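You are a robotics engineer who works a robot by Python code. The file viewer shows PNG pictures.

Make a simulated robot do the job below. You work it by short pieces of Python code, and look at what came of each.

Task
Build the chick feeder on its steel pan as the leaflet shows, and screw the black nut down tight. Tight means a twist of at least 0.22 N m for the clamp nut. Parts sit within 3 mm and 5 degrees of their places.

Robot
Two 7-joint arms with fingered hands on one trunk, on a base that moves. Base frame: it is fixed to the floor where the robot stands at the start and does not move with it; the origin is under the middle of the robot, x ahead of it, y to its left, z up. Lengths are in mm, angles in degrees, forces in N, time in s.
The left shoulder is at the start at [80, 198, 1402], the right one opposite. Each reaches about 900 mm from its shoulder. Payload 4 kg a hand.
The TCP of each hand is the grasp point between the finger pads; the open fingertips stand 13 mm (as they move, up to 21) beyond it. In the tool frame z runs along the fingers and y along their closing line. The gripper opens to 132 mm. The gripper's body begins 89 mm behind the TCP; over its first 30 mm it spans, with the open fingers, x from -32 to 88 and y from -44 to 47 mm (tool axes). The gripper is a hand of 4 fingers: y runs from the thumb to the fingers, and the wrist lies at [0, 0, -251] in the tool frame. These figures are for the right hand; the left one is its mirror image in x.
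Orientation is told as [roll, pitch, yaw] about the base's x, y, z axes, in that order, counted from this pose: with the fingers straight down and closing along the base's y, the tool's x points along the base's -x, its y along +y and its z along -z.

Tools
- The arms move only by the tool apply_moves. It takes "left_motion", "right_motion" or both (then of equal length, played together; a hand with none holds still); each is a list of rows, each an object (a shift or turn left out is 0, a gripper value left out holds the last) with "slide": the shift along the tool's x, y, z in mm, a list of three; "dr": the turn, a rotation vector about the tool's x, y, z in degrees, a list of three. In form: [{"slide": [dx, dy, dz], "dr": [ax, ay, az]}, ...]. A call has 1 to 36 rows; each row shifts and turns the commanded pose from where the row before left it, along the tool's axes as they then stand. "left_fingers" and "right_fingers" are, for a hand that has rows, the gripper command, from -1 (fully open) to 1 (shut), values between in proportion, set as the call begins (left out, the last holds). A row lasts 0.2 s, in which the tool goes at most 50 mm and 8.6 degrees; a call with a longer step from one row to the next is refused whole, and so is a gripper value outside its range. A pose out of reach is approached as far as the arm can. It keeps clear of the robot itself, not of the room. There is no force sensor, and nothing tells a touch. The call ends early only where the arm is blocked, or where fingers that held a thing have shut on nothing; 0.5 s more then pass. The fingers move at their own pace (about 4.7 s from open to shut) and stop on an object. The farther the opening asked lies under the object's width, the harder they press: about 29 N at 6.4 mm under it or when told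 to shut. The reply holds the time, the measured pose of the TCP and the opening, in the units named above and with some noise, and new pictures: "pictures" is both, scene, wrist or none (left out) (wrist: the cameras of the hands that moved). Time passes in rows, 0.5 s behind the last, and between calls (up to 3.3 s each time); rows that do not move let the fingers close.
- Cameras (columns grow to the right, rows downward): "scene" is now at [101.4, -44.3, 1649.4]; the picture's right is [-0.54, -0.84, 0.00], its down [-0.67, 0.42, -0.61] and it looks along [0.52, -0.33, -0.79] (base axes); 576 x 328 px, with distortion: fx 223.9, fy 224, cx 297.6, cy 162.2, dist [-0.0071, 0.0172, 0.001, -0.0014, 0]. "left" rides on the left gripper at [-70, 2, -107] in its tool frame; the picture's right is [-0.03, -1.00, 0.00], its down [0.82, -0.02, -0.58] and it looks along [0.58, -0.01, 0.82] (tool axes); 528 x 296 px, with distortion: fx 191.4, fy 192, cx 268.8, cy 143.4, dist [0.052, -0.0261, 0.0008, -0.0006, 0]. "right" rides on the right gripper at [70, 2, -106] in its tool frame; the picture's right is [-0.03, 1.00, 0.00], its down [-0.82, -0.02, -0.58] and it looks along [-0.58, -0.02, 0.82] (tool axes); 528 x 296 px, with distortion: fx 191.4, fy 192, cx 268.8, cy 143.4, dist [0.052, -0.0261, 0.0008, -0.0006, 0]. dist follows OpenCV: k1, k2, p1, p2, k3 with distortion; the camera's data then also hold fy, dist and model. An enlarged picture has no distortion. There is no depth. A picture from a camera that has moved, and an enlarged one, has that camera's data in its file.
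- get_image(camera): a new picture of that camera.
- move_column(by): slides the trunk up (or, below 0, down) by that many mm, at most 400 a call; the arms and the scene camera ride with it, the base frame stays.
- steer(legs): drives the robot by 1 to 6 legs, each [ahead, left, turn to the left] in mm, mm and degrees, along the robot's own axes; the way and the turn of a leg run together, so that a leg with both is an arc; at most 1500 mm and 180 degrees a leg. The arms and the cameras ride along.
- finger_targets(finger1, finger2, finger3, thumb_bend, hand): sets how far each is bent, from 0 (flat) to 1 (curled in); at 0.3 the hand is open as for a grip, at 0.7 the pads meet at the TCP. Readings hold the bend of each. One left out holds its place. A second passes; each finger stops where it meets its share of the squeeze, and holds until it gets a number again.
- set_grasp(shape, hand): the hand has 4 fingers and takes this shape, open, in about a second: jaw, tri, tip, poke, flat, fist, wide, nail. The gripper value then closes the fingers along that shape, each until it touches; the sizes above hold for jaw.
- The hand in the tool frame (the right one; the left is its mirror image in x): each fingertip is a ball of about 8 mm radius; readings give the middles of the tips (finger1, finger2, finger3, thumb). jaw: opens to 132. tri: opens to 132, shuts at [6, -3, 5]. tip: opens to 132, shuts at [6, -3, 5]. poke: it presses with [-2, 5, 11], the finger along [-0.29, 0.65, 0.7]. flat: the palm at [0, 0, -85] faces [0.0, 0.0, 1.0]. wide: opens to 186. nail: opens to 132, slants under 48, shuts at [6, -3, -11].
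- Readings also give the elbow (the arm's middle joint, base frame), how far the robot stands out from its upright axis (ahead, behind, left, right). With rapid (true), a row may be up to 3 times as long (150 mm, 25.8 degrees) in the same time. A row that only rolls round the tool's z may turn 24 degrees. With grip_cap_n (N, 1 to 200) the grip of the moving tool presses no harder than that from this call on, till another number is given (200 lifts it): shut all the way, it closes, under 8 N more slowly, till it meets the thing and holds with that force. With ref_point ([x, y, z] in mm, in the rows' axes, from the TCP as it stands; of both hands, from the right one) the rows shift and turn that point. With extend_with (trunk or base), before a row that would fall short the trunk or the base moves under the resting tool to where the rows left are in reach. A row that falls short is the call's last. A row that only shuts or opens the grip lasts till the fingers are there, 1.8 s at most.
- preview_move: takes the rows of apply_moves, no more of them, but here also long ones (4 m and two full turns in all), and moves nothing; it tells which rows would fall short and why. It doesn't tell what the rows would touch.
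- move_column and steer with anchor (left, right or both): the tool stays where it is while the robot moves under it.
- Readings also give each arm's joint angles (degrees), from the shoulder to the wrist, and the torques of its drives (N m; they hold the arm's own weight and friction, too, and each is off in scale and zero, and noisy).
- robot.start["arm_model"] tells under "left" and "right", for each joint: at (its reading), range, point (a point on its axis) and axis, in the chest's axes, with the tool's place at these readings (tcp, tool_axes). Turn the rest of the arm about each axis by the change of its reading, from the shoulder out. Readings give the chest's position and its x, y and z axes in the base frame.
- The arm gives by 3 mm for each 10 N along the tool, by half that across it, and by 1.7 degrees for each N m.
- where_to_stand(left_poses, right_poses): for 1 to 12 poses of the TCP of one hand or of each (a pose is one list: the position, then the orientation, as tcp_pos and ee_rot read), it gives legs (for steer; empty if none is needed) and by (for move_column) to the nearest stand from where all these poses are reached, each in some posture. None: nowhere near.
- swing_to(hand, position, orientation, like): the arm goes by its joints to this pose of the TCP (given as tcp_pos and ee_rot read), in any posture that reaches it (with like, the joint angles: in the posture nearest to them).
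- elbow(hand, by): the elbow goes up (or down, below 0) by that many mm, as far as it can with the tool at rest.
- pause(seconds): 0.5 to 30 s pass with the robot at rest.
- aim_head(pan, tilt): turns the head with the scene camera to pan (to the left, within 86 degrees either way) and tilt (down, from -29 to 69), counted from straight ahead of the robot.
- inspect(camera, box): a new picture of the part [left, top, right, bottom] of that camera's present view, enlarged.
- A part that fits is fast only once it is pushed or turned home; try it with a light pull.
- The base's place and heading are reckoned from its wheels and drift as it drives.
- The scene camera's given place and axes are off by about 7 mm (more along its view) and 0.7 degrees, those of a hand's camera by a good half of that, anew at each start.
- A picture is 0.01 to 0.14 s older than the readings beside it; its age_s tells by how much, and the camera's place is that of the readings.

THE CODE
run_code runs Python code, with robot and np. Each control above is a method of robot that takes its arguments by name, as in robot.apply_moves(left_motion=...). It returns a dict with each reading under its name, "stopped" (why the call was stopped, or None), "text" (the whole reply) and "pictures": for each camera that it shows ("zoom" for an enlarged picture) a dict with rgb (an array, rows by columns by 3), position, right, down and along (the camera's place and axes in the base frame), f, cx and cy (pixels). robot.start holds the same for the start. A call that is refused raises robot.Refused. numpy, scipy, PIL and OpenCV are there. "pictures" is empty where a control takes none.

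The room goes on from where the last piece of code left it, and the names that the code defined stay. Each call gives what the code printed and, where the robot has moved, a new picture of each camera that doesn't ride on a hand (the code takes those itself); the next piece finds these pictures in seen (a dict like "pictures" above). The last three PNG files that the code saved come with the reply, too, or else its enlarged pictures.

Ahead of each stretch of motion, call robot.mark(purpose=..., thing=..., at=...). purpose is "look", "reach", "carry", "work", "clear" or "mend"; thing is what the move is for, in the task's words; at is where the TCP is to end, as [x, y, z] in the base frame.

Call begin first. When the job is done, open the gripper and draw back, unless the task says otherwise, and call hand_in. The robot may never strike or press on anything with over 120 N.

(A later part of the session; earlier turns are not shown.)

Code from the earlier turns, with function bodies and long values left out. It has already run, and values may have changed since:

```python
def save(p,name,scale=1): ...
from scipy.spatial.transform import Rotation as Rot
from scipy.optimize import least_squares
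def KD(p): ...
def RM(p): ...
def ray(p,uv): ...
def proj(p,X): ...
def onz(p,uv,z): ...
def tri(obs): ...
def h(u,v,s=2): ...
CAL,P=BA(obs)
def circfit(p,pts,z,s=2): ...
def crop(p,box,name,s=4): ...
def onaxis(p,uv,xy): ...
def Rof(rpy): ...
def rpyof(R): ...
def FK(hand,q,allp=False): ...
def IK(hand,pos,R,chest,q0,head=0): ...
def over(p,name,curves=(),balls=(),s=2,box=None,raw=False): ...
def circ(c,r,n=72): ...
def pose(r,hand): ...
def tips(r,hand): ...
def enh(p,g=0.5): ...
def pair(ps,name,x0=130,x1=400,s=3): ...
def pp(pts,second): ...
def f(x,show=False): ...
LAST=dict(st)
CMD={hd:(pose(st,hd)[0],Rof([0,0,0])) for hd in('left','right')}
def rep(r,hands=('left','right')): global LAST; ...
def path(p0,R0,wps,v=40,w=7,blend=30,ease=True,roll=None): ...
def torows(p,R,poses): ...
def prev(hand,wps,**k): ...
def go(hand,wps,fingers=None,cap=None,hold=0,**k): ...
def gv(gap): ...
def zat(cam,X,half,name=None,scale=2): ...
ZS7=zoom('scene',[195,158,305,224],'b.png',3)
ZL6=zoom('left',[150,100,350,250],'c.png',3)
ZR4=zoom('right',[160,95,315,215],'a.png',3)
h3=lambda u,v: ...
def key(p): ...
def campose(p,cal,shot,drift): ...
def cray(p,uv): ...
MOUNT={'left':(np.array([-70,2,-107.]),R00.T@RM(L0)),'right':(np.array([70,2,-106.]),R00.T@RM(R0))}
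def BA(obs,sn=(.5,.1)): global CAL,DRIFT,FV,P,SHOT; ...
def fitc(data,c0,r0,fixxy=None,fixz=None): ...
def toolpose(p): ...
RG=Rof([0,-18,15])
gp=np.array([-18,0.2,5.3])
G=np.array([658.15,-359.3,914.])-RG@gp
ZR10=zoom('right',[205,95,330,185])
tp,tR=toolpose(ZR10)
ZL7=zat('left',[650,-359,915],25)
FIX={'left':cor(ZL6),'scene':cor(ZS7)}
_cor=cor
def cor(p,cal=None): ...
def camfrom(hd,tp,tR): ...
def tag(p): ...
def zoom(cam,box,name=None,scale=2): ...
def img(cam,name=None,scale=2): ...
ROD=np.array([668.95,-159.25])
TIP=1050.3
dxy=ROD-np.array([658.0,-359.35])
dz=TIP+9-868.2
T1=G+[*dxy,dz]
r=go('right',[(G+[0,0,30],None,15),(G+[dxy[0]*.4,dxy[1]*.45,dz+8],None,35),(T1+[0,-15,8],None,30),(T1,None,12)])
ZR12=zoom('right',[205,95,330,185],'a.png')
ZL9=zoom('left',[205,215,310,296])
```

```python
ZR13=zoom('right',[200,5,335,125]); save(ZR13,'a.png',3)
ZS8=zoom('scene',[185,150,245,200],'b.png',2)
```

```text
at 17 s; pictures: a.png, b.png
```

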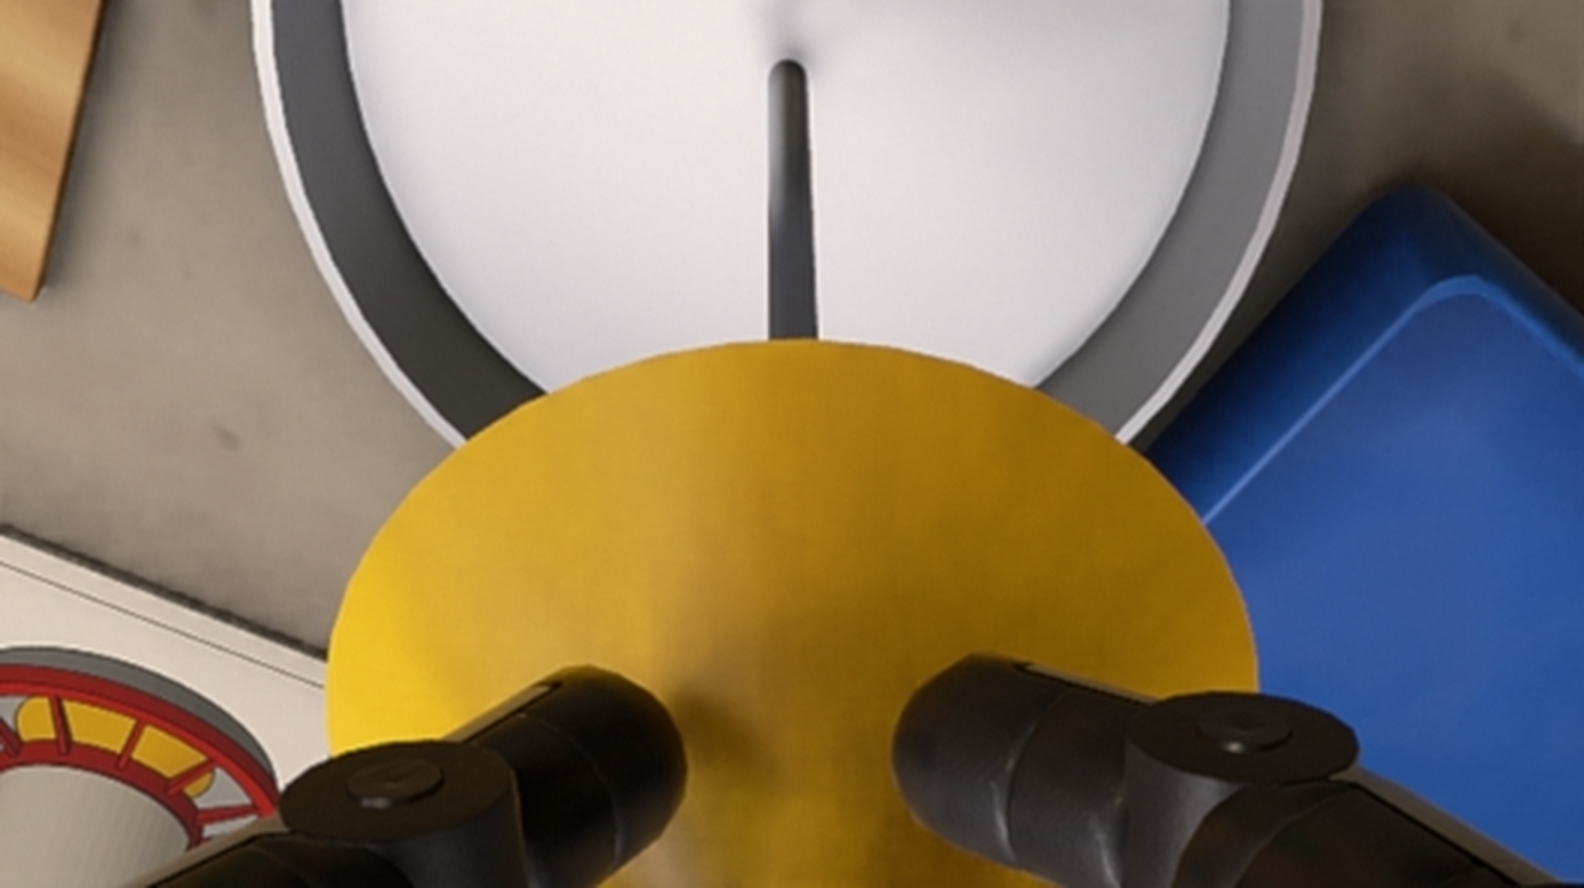

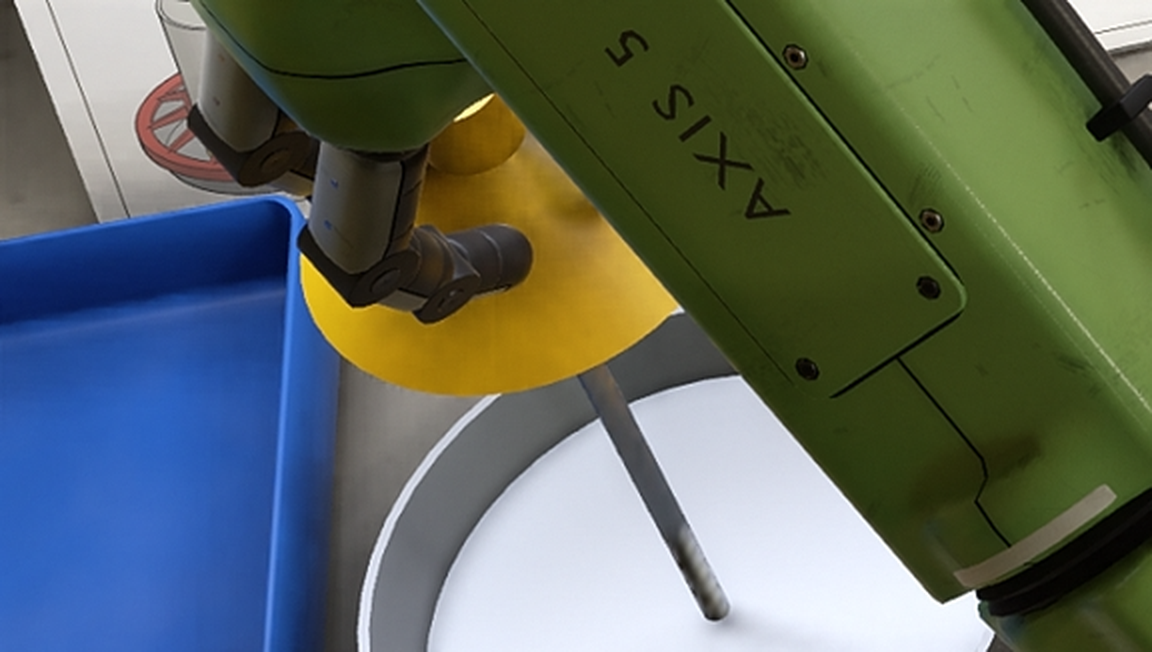

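```python
from scipy.ndimage import map_coordinates, gaussian_filter1d
def edge(p,uv,nrm,w=4,chan=None):
    I=np.asarray(p['rgb']).astype(float); t=np.arange(-w,w+.01,.25); pts=uv+np.outer(t,nrm)
    if pts.min()<1 or pts[:,0].max()>I.shape[1]-2 or pts[:,1].max()>I.shape[0]-2: return None,0
    V=np.array([map_coordinates(I[...,c],[pts[:,1],pts[:,0]],order=1) for c in range(3)]).T
    Gd=gaussian_filter1d(V,2.5,axis=0,order=1,mode='nearest')*4
    g=np.linalg.norm(Gd,axis=1) if chan is None else -Gd@np.array(chan,float)
    i=np.argmax(g)
    if i in(0,len(t)-1): return None,0
    d=0.5*(g[i-1]-g[i+1])/(g[i-1]-2*g[i]+g[i+1]); return uv+(t[i]+d*.25)*nrm,g[i]
def autocirc(p,c,r,w=4,chan=None,thr=8,ang=(0,360),fixr=False,n=120):
    q=cor(p); c=np.array(c,float); t=np.radians(np.linspace(*ang,n,endpoint=False)); U=np.c_[np.cos(t),np.sin(t),0*t]
    for it in range(2):
        uv=proj(q,c+r*U); tg=proj(q,c+r*U+.1*np.c_[-U[:,1],U[:,0],0*t])-uv; N=np.c_[tg[:,1],-tg[:,0]]; N/=np.linalg.norm(N,axis=1)[:,None]
        N*=np.sign(((proj(q,c+(r+.1)*U)-uv)*N).sum(1))[:,None]
        E=[edge(p,a,b,w if it==0 else min(w,3),chan) for a,b in zip(uv,N)]; pts=np.array([e for e,g in E if e is not None and g>thr])
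        def f(x):
            X=onz(q,pts,x[2] if fixr else c[2]); return np.linalg.norm(X[:,:2]-x[:2],axis=1)-(r if fixr else x[2])
        s=least_squares(f,[*c[:2],c[2] if fixr else r],loss='soft_l1',f_scale=.3); s=least_squares(f,s.x,loss='cauchy',f_scale=.2)
        c[:2]=s.x[:2]
        if fixr: c[2]=s.x[2]
        else: r=s.x[2]
    good=np.abs(s.fun)<.6
    return c,round(float(r),2),int(good.sum()),round(float(np.std(s.fun[good])),2)
def rodlat(p,z0,z1,r=4.1,xy=None,w=4):
    q=cor(p); xy=ROD if xy is None else np.array(xy); v=xy-q['position'][:2]; v/=np.linalg.norm(v); lat=np.array([-v[1],v[0],0]); out=[]
    for zz in np.linspace(z0,z1,20):
        X=np.r_[xy,zz]; o=[]
        for sg in(-1,1):
            a=proj(q,X+sg*r*lat); tg=proj(q,X+sg*r*lat+[0,0,1])-a; nn=np.array([tg[1],-tg[0]])/np.linalg.norm(tg); e,g=edge(p,a,nn,w)
            if e is not None: o.append((onaxis(p,e,xy)-X)@lat)
        if len(o)==2: out.append((zz,np.mean(o),o[1]-o[0]))
    return lat[:2],np.array(out)
lat,o=rodlat(ZR13,872,940); print(lat,o[::3].T, np.polyval(np.polyfit(o[:,0],o[:,1],1),[900,1050]))
c=autocirc(ZR13,[*ROD,1060],51.8,w=8,chan=[.7,0,-.7]); print(c,(c[0][:2]-ROD)@lat)
c=autocirc(ZR12,[*ROD,1115.3],12,w=8); print(c,(c[0][:2]-ROD)@lat)
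print(onz(cor(ZR13),h3(787,76),863.6))
lat,o=rodlat(ZS8,890,970); print(lat,o[::3].T)
c=autocirc(ZS8,[*ROD,1061],51.8,w=5,chan=[.7,0,-.7],ang=(80,260)); print(c,(c[0][:2]-ROD)@lat)
```

```text
[-0.24  0.97] [[872.   882.74 893.47 904.21 914.95 925.68 936.42]
 [  0.31   0.3    0.39   0.41   0.38   0.4    0.47]
 [  7.68   7.58   7.66   7.52   7.76   7.71   7.73]] [0.37 0.74]
(array([ 669.84, -159.27, 1060.  ]), 52.61, 54, 0.07) -0.23128621548869133
(array([ 668.83, -159.37, 1115.3 ]), 12.2, 118, 0.1) -0.08725444141123952
[ 667.47 -159.35  863.6 ]
[-0.02  1.  ] [[890.   906.84 919.47 932.11 944.74 965.79]
 [ -2.05  -0.13  -1.86  -1.88  -1.75  -1.9 ]
 [  8.09   5.2    8.44   8.45   8.78   8.41]]
(array([ 670.4 , -163.49, 1061.  ]), 52.9, 85, 0.09) -4.2725556130909945
at 17 s; pictures: none, as the robot has not moved
```

```python
T2=T1+[-0.4,0.8,0]
r=go('right',[(T2+[0,0,-5],None,5),(T2+[0,0,-20],None,5)])
ZR14=zoom('right',[205,95,330,185],'a.png'); print(autocirc(ZR14,[*ROD,1095.3],12,w=8))
ZL10=zoom('left',[205,200,310,290],'b.png')
```

```text
t 18.7 stopped None chest [62.7, -126.4, 1401.9]
right [651.6, -164.7, 1084.9] [0.1, -18.0, 14.8] | cmd [ 650.63 -163.45 1084.58] [ -0. -18.  15.] gap 17.4
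   q [-17.8, 12.5, 41.1, 74.3, 123.9, 141.6, 37.6] tau [0.49, 13.56, 11.09, 4.99, 0.1, -0.37, 0.06]
   tips [[18.2, 16.6, 4.3], [-18.0, 17.2, 5.3], [-18.2, -17.2, 4.7], [17.8, -15.4, 4.9]]
(array([ 667.79, -158.62, 1095.3 ]), 12.12, 118, 0.09)
at 19 s; pictures: scene, a.png, b.png
```

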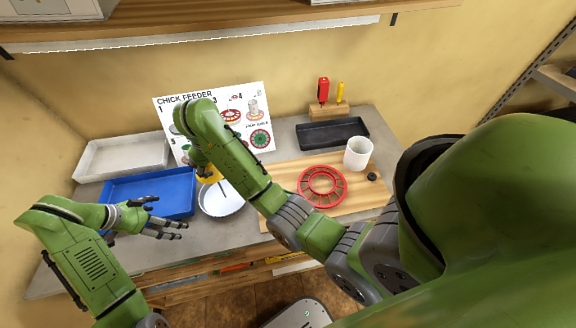

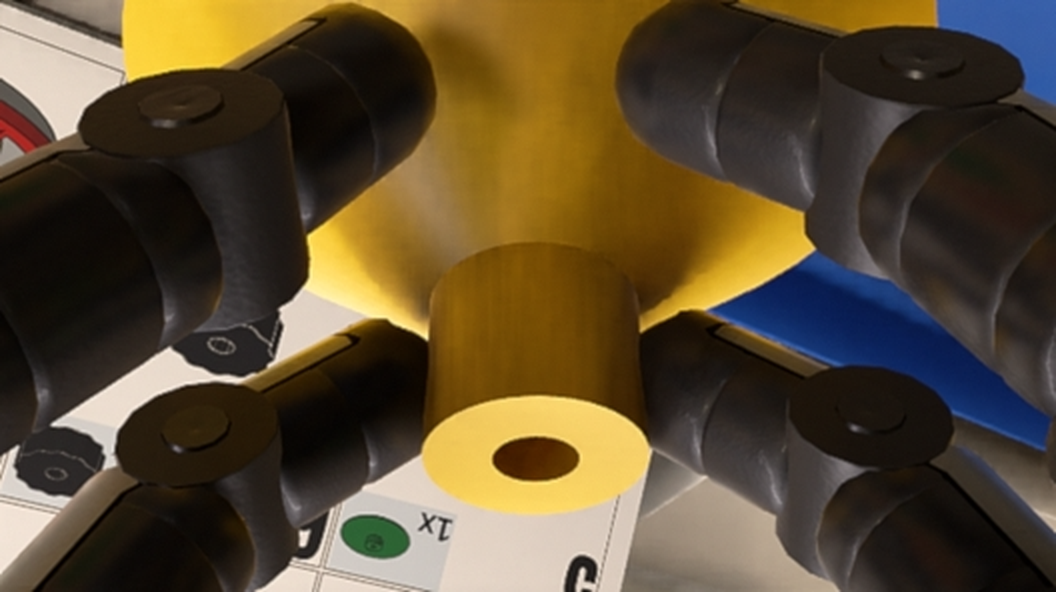

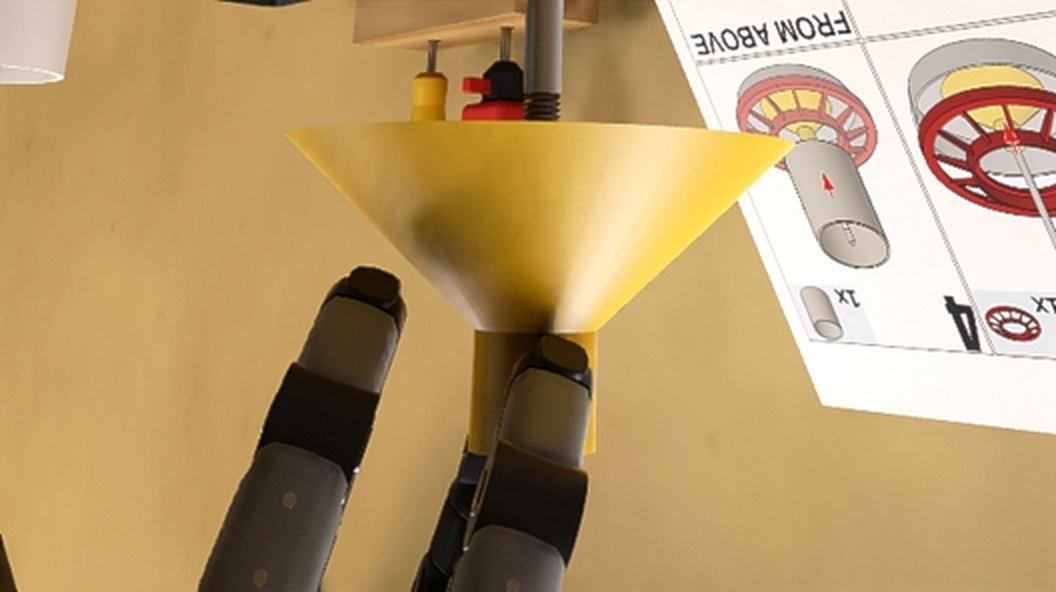

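```python
r=go('right',[(T2+[0.3,0,-75],None,9)])
ZR15=zoom('right',[205,95,330,185],'a.png'); print(autocirc(ZR15,[*ROD,1040.3],12,w=8))
ZL11=zoom('left',[180,150,340,270],'b.png')
```

```text
t 21.0 stopped None chest [62.8, -126.6, 1401.9]
right [652.4, -162.8, 1029.6] [0.1, -18.0, 14.8] | cmd [ 650.93 -163.45 1029.58] [ -0. -18.  15.] gap 17.5
   q [-17.9, 11.7, 32.5, 77.1, 132.2, 129.7, 46.0] tau [0.28, 13.23, 10.99, 5.19, 0.21, -0.32, 0.06]
   tips [[18.2, 16.6, 4.3], [-18.0, 17.2, 5.3], [-18.2, -17.2, 4.7], [17.8, -15.4, 4.9]]
(array([ 668.52, -158.71, 1040.3 ]), 12.17, 113, 0.12)
at 21 s; pictures: scene, a.png, b.png
```

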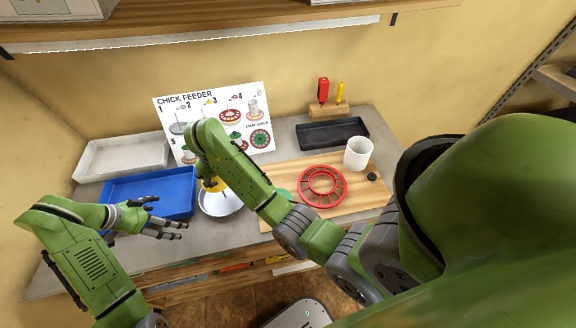

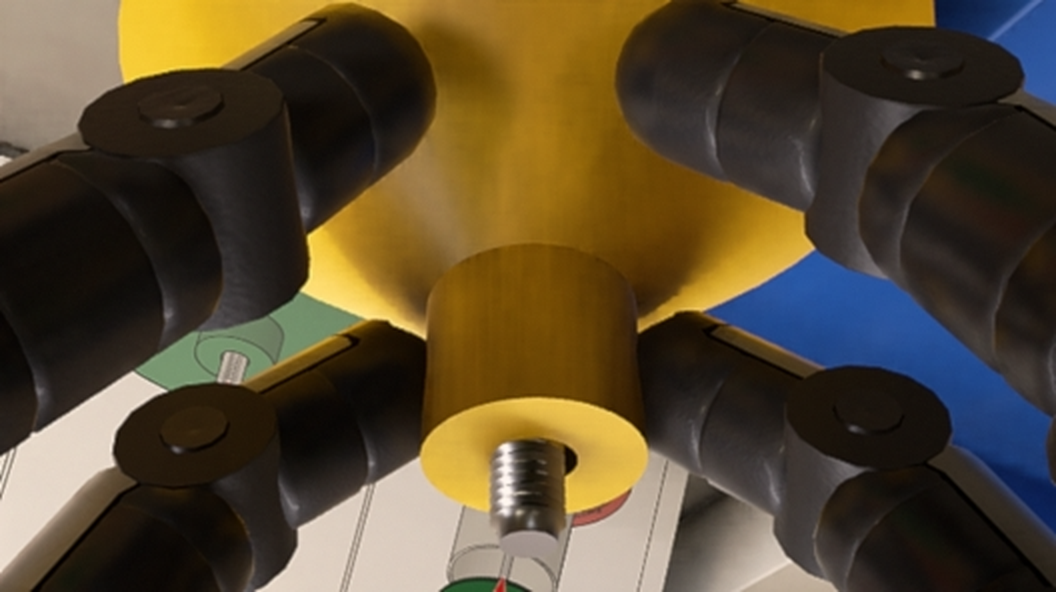

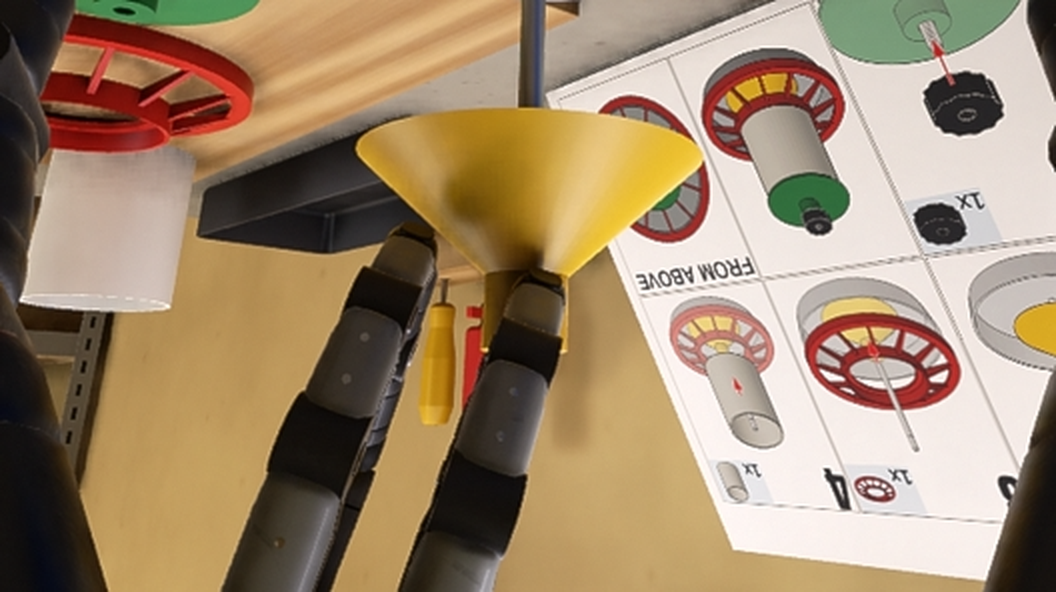

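```python
T3=np.array([651.0,-164.2,908.3])
r=go('right',[(T3+[0,0,100],None,15),(T3+[0,0,12],None,20),(T3,None,5)])
ZR16=zoom('right',[205,95,330,185]); print(autocirc(ZR16,[*ROD,919],12,w=8))
R5=img('right','a.png')
ZL12=zoom('left',[150,60,380,260],'b.png',3)
```

```text
t 23.5 stopped None chest [62.7, -126.4, 1401.9]
right [652.0, -163.3, 908.5] [0.1, -18.0, 14.8] | cmd [ 651.  -164.2  908.3] [ -0. -18.  15.] gap 17.0
   q [-17.7, 12.4, 18.2, 73.4, 146.7, 103.7, 60.5] tau [0.59, 12.33, 10.5, 5.79, 0.02, -0.33, 0.02]
   tips [[18.2, 16.6, 4.3], [-18.0, 17.2, 5.3], [-18.4, -17.1, 5.8], [17.8, -15.4, 4.9]]
(array([ 668.23, -159.69,  919.  ]), 12.11, 107, 0.16)
at 24 s; pictures: scene, a.png, b.png
```

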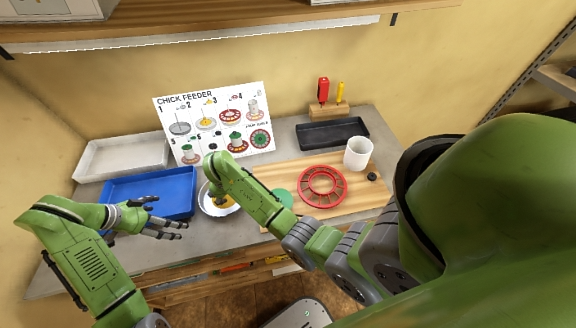

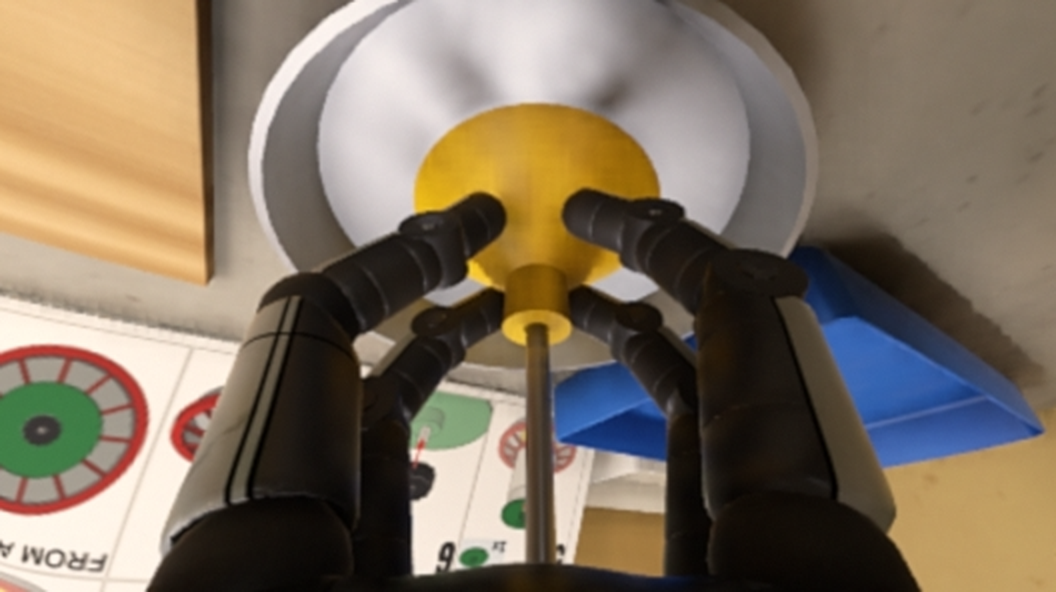

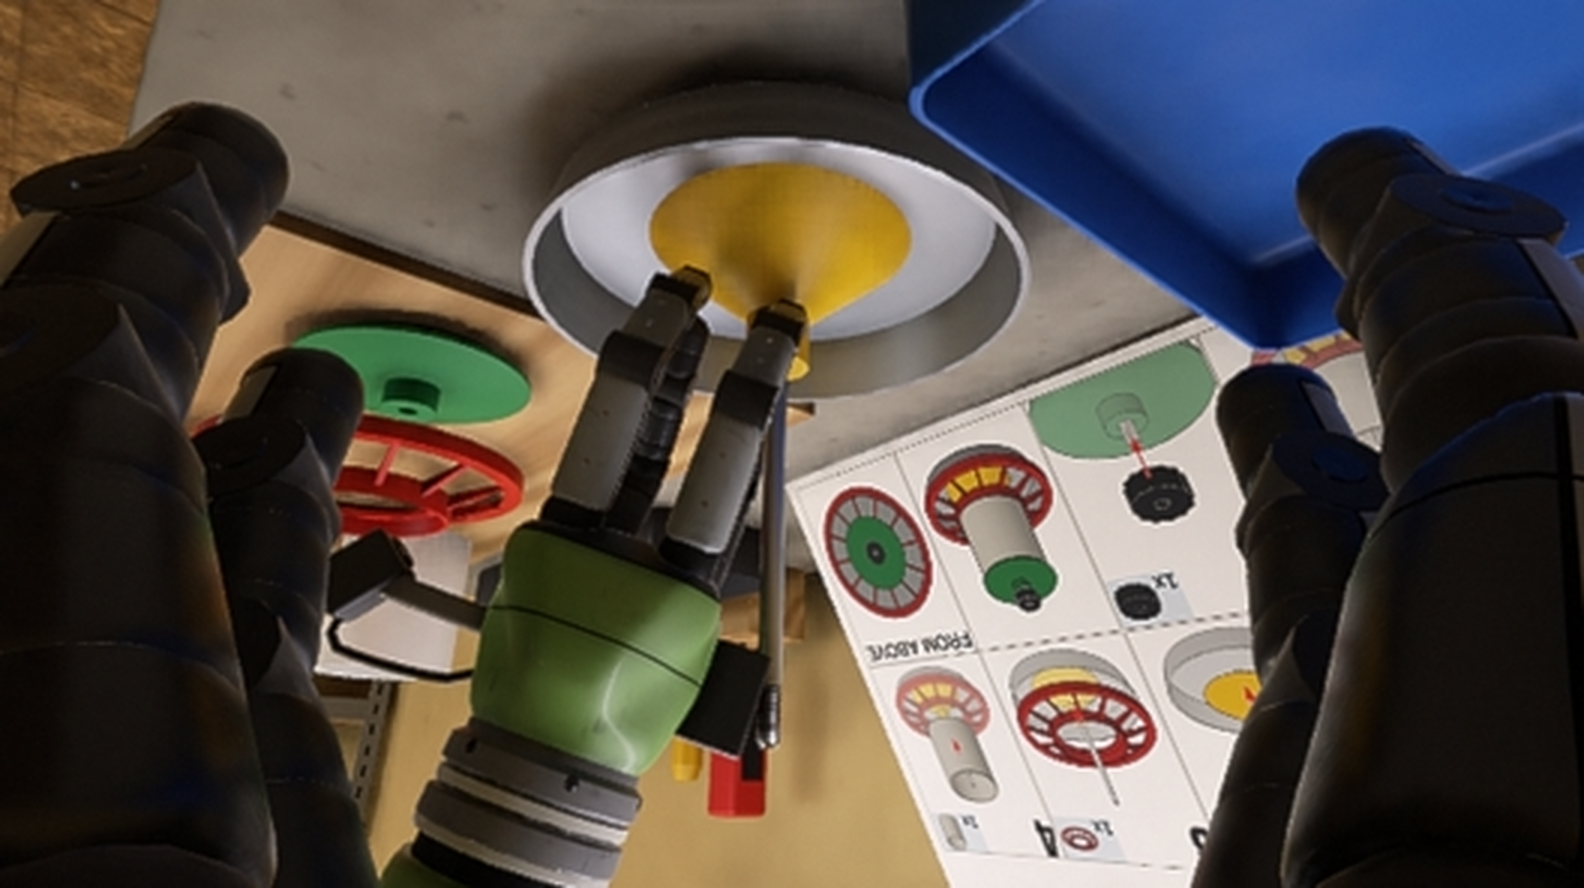

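```python
ZL13=zoom('left',[225,190,305,245]); save(enh(ZL13,.55),'a.png',2)
lat,o=rodlat(ZL13,1000,1030); print(lat,o[::3].T)
print(autocirc(ZL12,[*ROD,891.3],95.3,w=2), autocirc(ZL12,[*ROD,864],52,w=3,chan=[.7,0,-.7],ang=(10,210)))
tag(ZL6); print(autocirc(ZL6,[*ROD,891.3],95.3,w=2)); lat,o=rodlat(ZL6,900,1030); print(o[::3].T)
print(autocirc(R5,[*ROD,891.3],95.3,w=2), autocirc(R5,[*ROD,864],52,w=3,chan=[.7,0,-.7],ang=(100,290)), autocirc(R5,[*ROD,864],84,w=3,ang=(100,290)))
```

```text
[0.95 0.32] [[1000.   1004.74 1009.47 1014.21 1018.95 1023.68 1028.42]
 [  -0.22    0.49   -0.27   -0.33    0.57   -0.31   -0.11]
 [   9.62    7.49    8.73    8.76    7.31    9.22    9.82]]
(array([ 668.94, -160.09,  891.3 ]), 93.05, 61, 0.27) (array([ 671.26, -162.69,  864.  ]), 52.11, 113, 0.21)
(array([ 668.59, -158.45,  891.3 ]), 94.35, 55, 0.31)
[[ 900.    920.53  941.05  961.58  982.11 1002.63 1023.16]
 [   0.08   -1.51    0.01   -0.04   -0.89   -0.11   -0.58]
 [   7.88    6.07    7.5     7.46    6.67    8.69    6.76]]
(array([ 668.41, -159.75,  891.3 ]), 95.01, 51, 0.14) (array([ 668.42, -159.22,  864.  ]), 51.62, 103, 0.11) (array([ 667.92, -160.04,  864.  ]), 84.55, 75, 0.11)
at 24 s; pictures: a.png
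```

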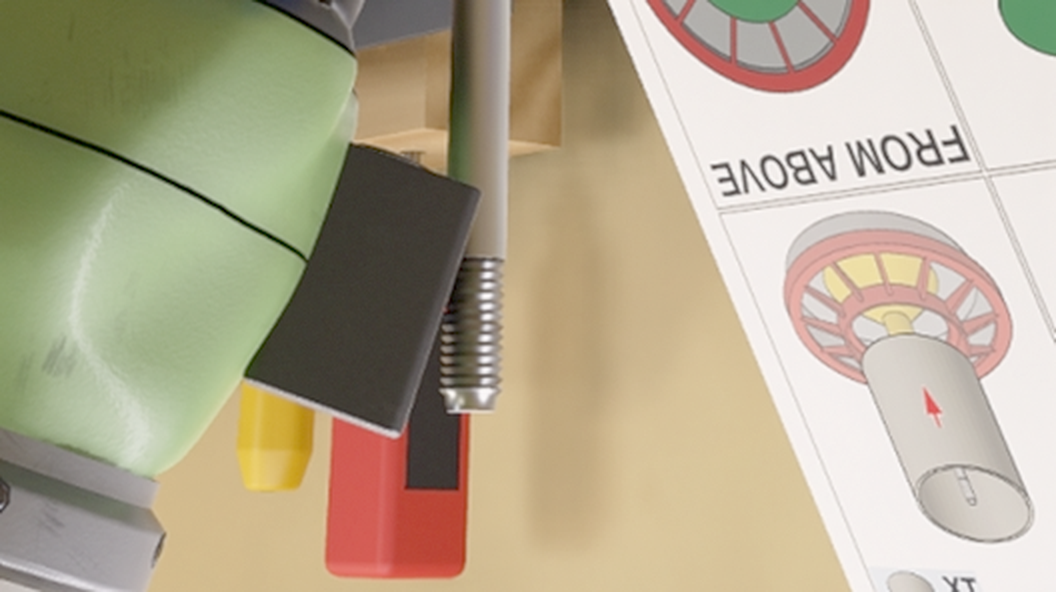

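```python
print(autocirc(ZR4,[502.5,-503.8,881.2],100,w=3),autocirc(ZR4,[502.5,-503.8,903],55.8,w=2))
RC=autocirc(ZR4,[502.5,-503.8,881.2],100,w=3)[0][:2]
print([np.degrees(np.arctan2(*(P[k][:2]-RC)[::-1])) for k in('s17','s47','s77','s107')])
RR=Rof([0,-24,1.6]); GR=np.array([*RC,895.5])-RR@gp
RP=Rof([0,-24,25.5]); GP=np.array([*ROD,909.5])-RP@gp
wps=[(T3-RG[:,2]*55+[-10,-3,0],None,22),(np.array([560,-260,985.]),Rof([0,-20,11]),40),(GR-RR[:,2]*75+[0,25,5],RR,40),(GR-RR[:,2]*42,RR,20)]
print(robot.preview_move(right_motion=torows(*CMD['right'],[(w[0],RR if i else RG) for i,w in enumerate(wps)]+[(GR,RR),(GR+[0,0,100],RR),(GP+[0,0,190],RP),(GP,RP)]))['text'])
q=np.array(LAST['right_joint angles'])
for p_,R_ in ((GR,RR),(GP+[0,0,190],RP),(GP,RP)):
    q,er=IK('right',p_,R_,np.array([63,-128,1401.]),q); print(q,er)
```

```text
(array([ 502.66, -504.24,  881.2 ]), 100.09, 113, 0.15) (array([ 503.21, -504.26,  903.  ]), 56.32, 118, 0.12)
[np.float64(16.672621567888335), np.float64(46.619333147255006), np.float64(76.4408644705918), np.float64(106.25309875066462)]
every row is in reach
right fingertips at the last pose, as now bent (base frame): [[634.0, -158.0, 895.0], [663.0, -144.0, 910.0], [678.0, -175.0, 910.0], [648.0, -188.0, 895.0]]
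[ 37.19 -16.95  21.19 101.09 161.88 104.52  19.89] 0.004042472110933351
[-15.06   9.87  39.66  81.1  133.13 136.43  30.43] 0.004685214987440272
[-15.09   6.54  21.19  75.18 155.71  95.06  51.05] 0.003157184077148419
at 24 s; pictures: scene
```

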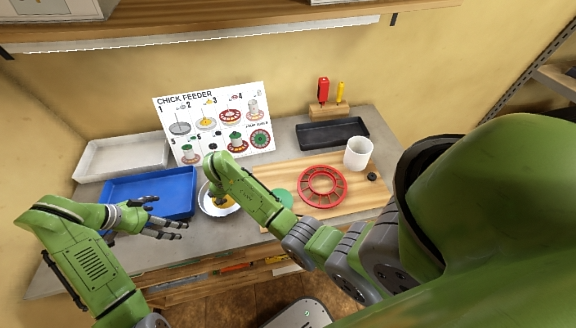

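```python
robot.mark(purpose='clear',thing='yellow cone',at=list(wps[0][0]))
r=go('right',[],fingers=gv(34),hold=1)
robot.mark(purpose='reach',thing='red ring',at=list(GR))
r=go('right',wps,fingers=gv(123))
ZR17=zoom('right',[120,30,420,210]); 
over(enh(ZR17,.8),'a.png',[circ([*RC,881.2],100),circ([*RC,903],56)],[(CMD['right'][0]+CMD['right'][1]@np.array(t),8) for t in LAST['right_fingertips']],s=3)
print(autocirc(ZR17,[*RC,881.2],100,w=4,chan=[.8,-.6,0]),autocirc(ZR17,[*RC,903],56,w=3))
ZS9=zoom('scene',[195,158,305,224],'b.png',2)
print(autocirc(ZS9,[*ROD,864],52,w=3,chan=[.7,0,-.7],ang=(60,300)), rodlat(ZS9,960,1020)[1][::4].T)
tag(ZS7); print(rodlat(ZS7,960,1020)[1][::4].T)
```

```text
t 24.7 stopped None chest [62.6, -126.4, 1401.9]
right [651.9, -163.3, 908.7] [0.1, -18.0, 14.8] | cmd [ 651.  -164.2  908.3] [ -0. -18.  15.] gap 34.6
   q [-17.7, 12.4, 18.2, 73.4, 146.6, 103.7, 60.5] tau [0.49, 12.13, 10.31, 5.63, 0.05, -0.35, 0.01]
   tips [[18.4, 24.8, 5.7], [-18.3, 24.6, 6.0], [-17.6, -24.1, 5.6], [18.1, -25.0, 4.9]]
t 28.5 stopped None chest [61.7, -127.3, 1402.2]
right [466.5, -505.2, 929.1] [0.1, -24.1, 1.5] | cmd [ 467.   -505.43  931.39] [  0.  -24.    1.6] gap 123.5
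   q [39.5, -22.1, 28.0, 105.4, 158.5, 112.9, 15.4] tau [-0.13, 4.26, 7.65, 5.74, 0.24, -0.31, 0.12]
   tips [[18.2, 69.6, 5.8], [-17.9, 69.6, 5.7], [-17.7, -70.1, 5.0], [17.8, -68.8, 4.5]]
(array([ 504.2 , -503.76,  881.2 ]), 101.03, 68, 0.22) (array([ 505.05, -503.6 ,  903.  ]), 56.38, 68, 0.28)
(array([ 669.61, -160.4 ,  864.  ]), 51.73, 120, 0.07) [[ 960.    972.63  985.26  997.89 1010.53]
 [  -1.4    -1.41   -1.63   -1.49   -1.47]
 [   8.01    7.95    7.72    8.05    7.72]]
[[ 960.    972.63  985.26  997.89 1010.53]
 [   0.18    0.2     0.35    0.03    0.24]
 [   8.01    7.94    7.97    8.12    7.75]]
at 28 s; pictures: scene, a.png, b.png
```

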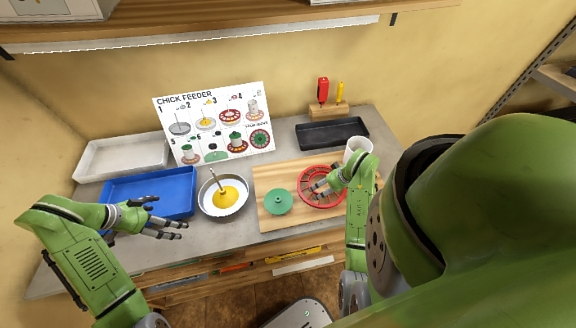

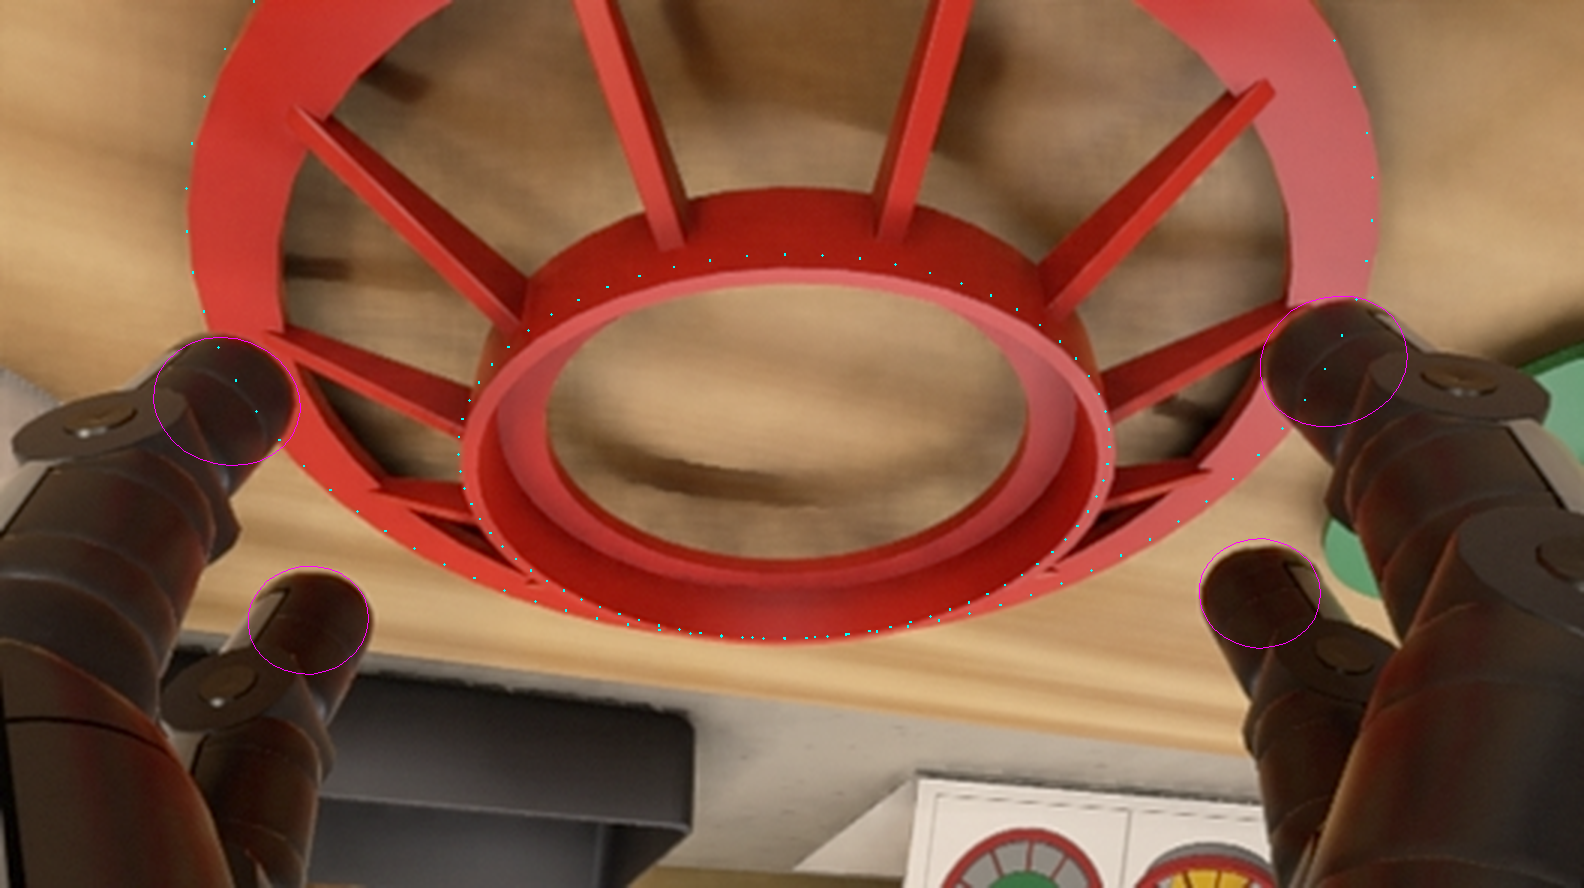

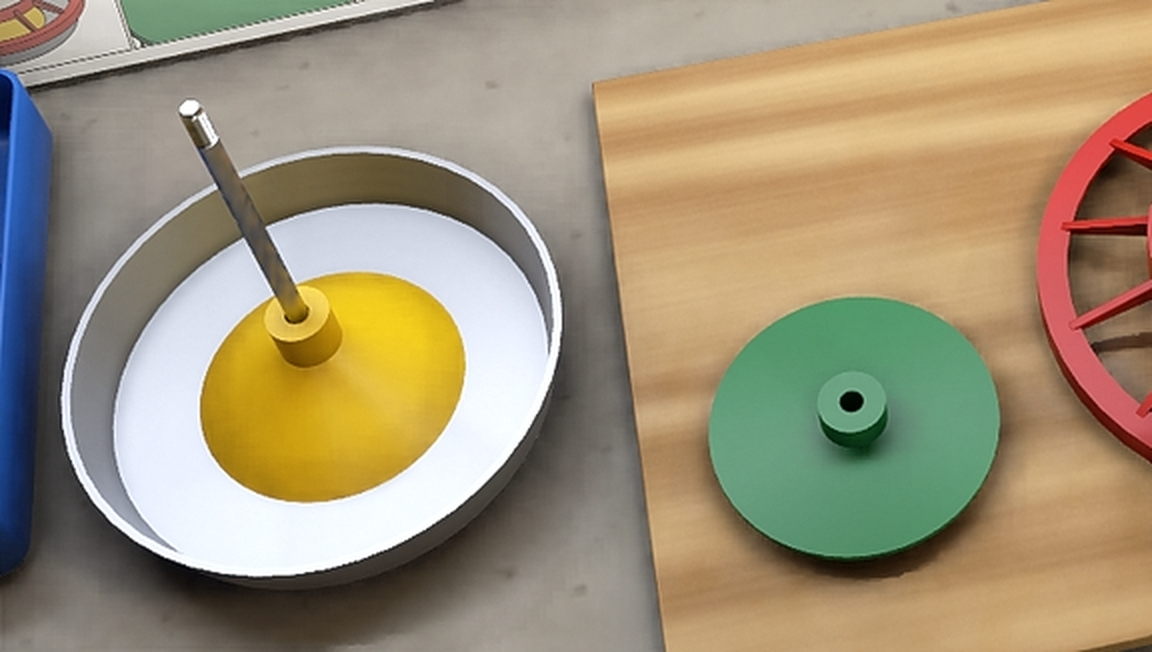

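```python
def unfix(p): return {k:v for k,v in p.items() if k!='fix'}
R6=img('right')
ZR18=zoom('right',[110,0,430,200])
for p in (ZR17,ZR18,unfix(ZR17)):
    print(autocirc(p,[*RC,883],100.09,w=4,chan=[.8,-.6,0],fixr=True),autocirc(p,[*RC,905],56.2,w=2,fixr=True,ang=(60,300)))
t=toolpose(ZR17); print(t[0],rpyof(t[1]))
X=onz(cor(ZR17),[h3(292,113),h3(1271,87)],883.2); print(X,np.degrees(np.arctan2(*(X[1]-X[0])[1::-1])))
print(rodlat(unfix(ZS9),960,1020)[1][::4].T, onz(cor(unfix(ZS9)),h(851,401),895.03))
```

```text
(array([ 502.87, -503.78,  882.3 ]), 100.09, 68, 0.22) (array([ 503.55, -503.69,  904.7 ]), 56.2, 113, 0.14)
(array([ 502.9 , -503.85,  882.32]), 100.09, 75, 0.24) (array([ 503.47, -503.76,  904.73]), 56.2, 112, 0.15)
(array([ 502.37, -503.77,  881.58]), 100.09, 67, 0.2) (array([ 502.79, -503.56,  903.86]), 56.2, 113, 0.14)
[ 466.27 -505.26  930.44] [ -0.1  -24.16   1.67]
[[ 439.51 -569.31  883.2 ]
 [ 436.97 -440.03  883.2 ]] 91.12607970123156
[[ 960.    972.63  985.26  997.89 1010.53]
 [   0.83    0.85    0.69    0.78    0.89]
 [   8.02    7.96    7.81    8.03    7.72]] [ 535.14 -322.14  895.03]
at 28 s; pictures: 094_zoom.png
```

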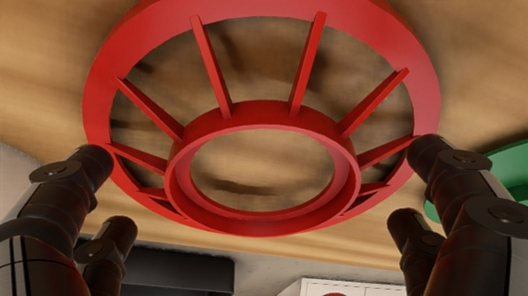

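```python
GR=np.array([503.2,-503.75,896.7])-RR@np.array([-18,0,5.3])
r=go('right',[(GR,None,12)])
ZR19=zoom('right',[110,20,430,220]); 
over(enh(ZR19,.8),'a.png',[circ([503.2,-503.75,882.3],100),circ([503.2,-503.75,904.7],56)],s=3)
print(autocirc(ZR19,[*RC,882],100.09,w=4,chan=[.8,-.6,0],fixr=True),autocirc(ZR19,[503,-503.8,904.5],56.2,w=2,fixr=True,ang=(60,300)))
ZS10=zoom('scene',[290,158,352,212],'b.png')
```

```text
t 30.1 stopped None chest [61.9, -127.4, 1402.2]
right [484.0, -503.1, 892.4] [0.1, -24.1, 1.5] | cmd [ 484.61 -504.27  894.22] [  0.  -24.    1.6] gap 123.5
   q [37.1, -18.6, 23.6, 100.3, 162.2, 103.8, 20.5] tau [0.17, 4.62, 7.51, 5.61, 0.36, -0.32, 0.09]
   tips [[18.2, 69.6, 5.8], [-17.9, 69.6, 5.7], [-17.7, -70.1, 5.0], [17.8, -68.8, 4.5]]
(array([ 502.47, -503.97,  881.46]), 100.09, 37, 0.13) (array([ 503.04, -504.  ,  903.81]), 56.2, 96, 0.16)
at 30 s; pictures: scene, a.png, b.png
```

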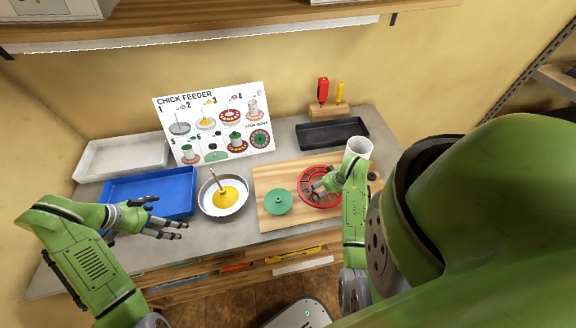

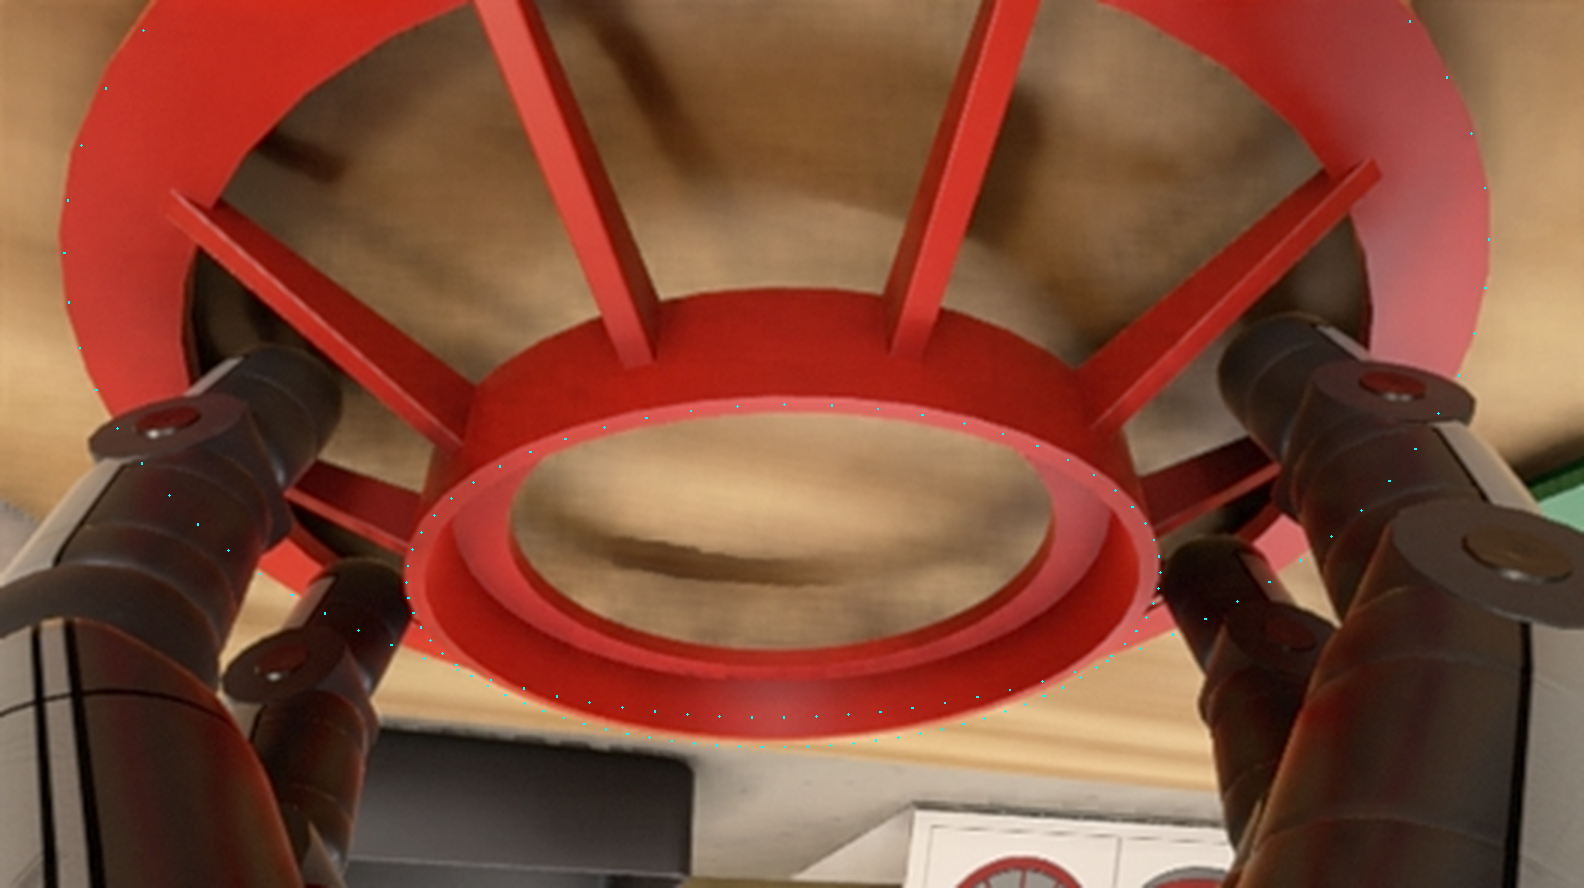

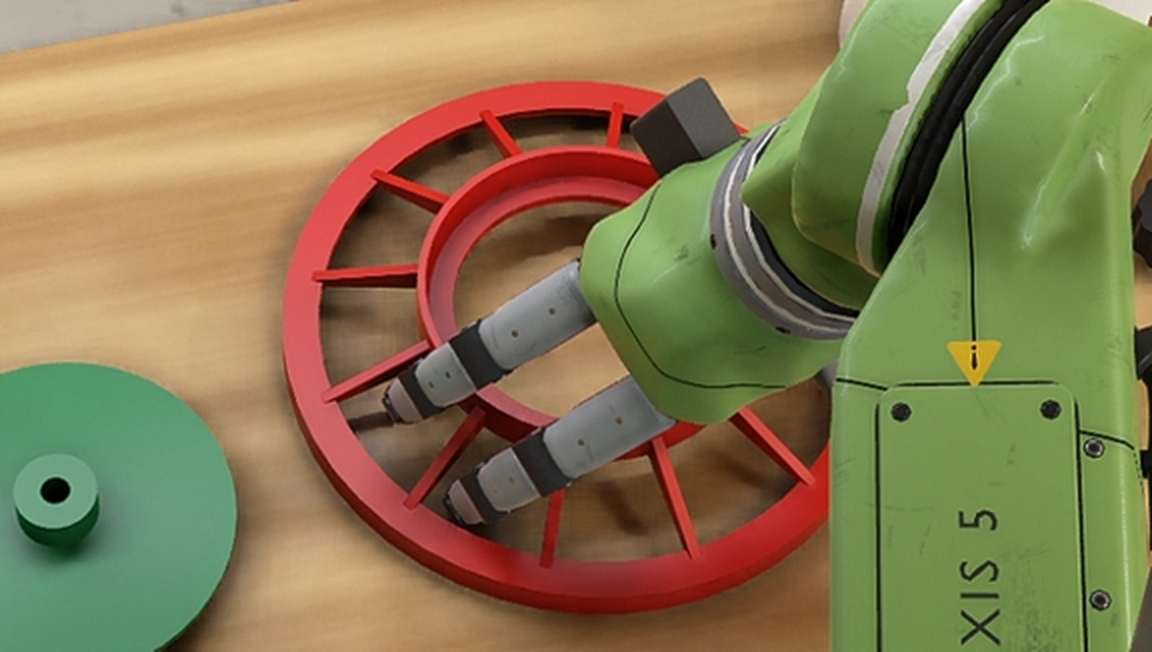

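```python
r=go('right',[],fingers=gv(104),cap=25,hold=1)
ZR20=zoom('right',[110,20,430,220]); 
c20=(autocirc(ZR20,[*RC,882],100.09,w=4,chan=[.8,-.6,0],fixr=True),autocirc(ZR20,[503,-503.8,904.],56.2,w=2,fixr=True,ang=(60,300)));print(c20)
save(enh(ZR20,.8),'a.png',2)
if abs(c20[1][0][2]-904)<2:
    robot.mark(purpose='carry',thing='red ring',at=list(GP))
    r=go('right',[(GR+[0,0,25],None,12),(GR+[5,15,75],None,25)])
    ZR21=zoom('right',[110,20,430,220]); save(enh(ZR21,.8),'b.png',2)
```

```text
t 31.8 stopped None chest [62.0, -127.5, 1402.1]
right [483.8, -503.1, 892.0] [0.1, -24.2, 1.5] | cmd [ 484.61 -504.27  894.22] [  0.  -24.    1.6] gap 100.4
   q [37.1, -18.7, 23.5, 100.3, 162.3, 103.7, 20.5] tau [0.03, 5.39, 8.31, 5.66, 0.31, -0.15, 0.03]
   tips [[17.2, 64.0, 4.0], [-17.4, 63.2, 4.5], [-17.8, -61.9, 4.9], [17.8, -63.7, 3.2]]
((array([ 502.35, -503.58,  882.46]), 100.09, 41, 0.19), (array([ 502.95, -503.71,  904.72]), 56.2, 99, 0.13))
t 33.7 stopped None chest [62.1, -127.5, 1402.2]
right [488.6, -489.2, 968.6] [0.1, -24.1, 1.5] | cmd [ 489.61 -489.27  969.22] [  0.  -24.    1.6] gap 105.1
   q [34.4, -20.8, 32.6, 106.4, 152.5, 121.0, 17.2] tau [0.71, 5.42, 8.61, 5.27, 0.38, -0.23, -0.01]
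   tips [[18.4, 60.2, 4.9], [-18.3, 60.9, 4.4], [-17.8, -61.9, 4.9], [18.4, -59.9, 4.8]]
at 34 s; pictures: scene, a.png, b.png
```

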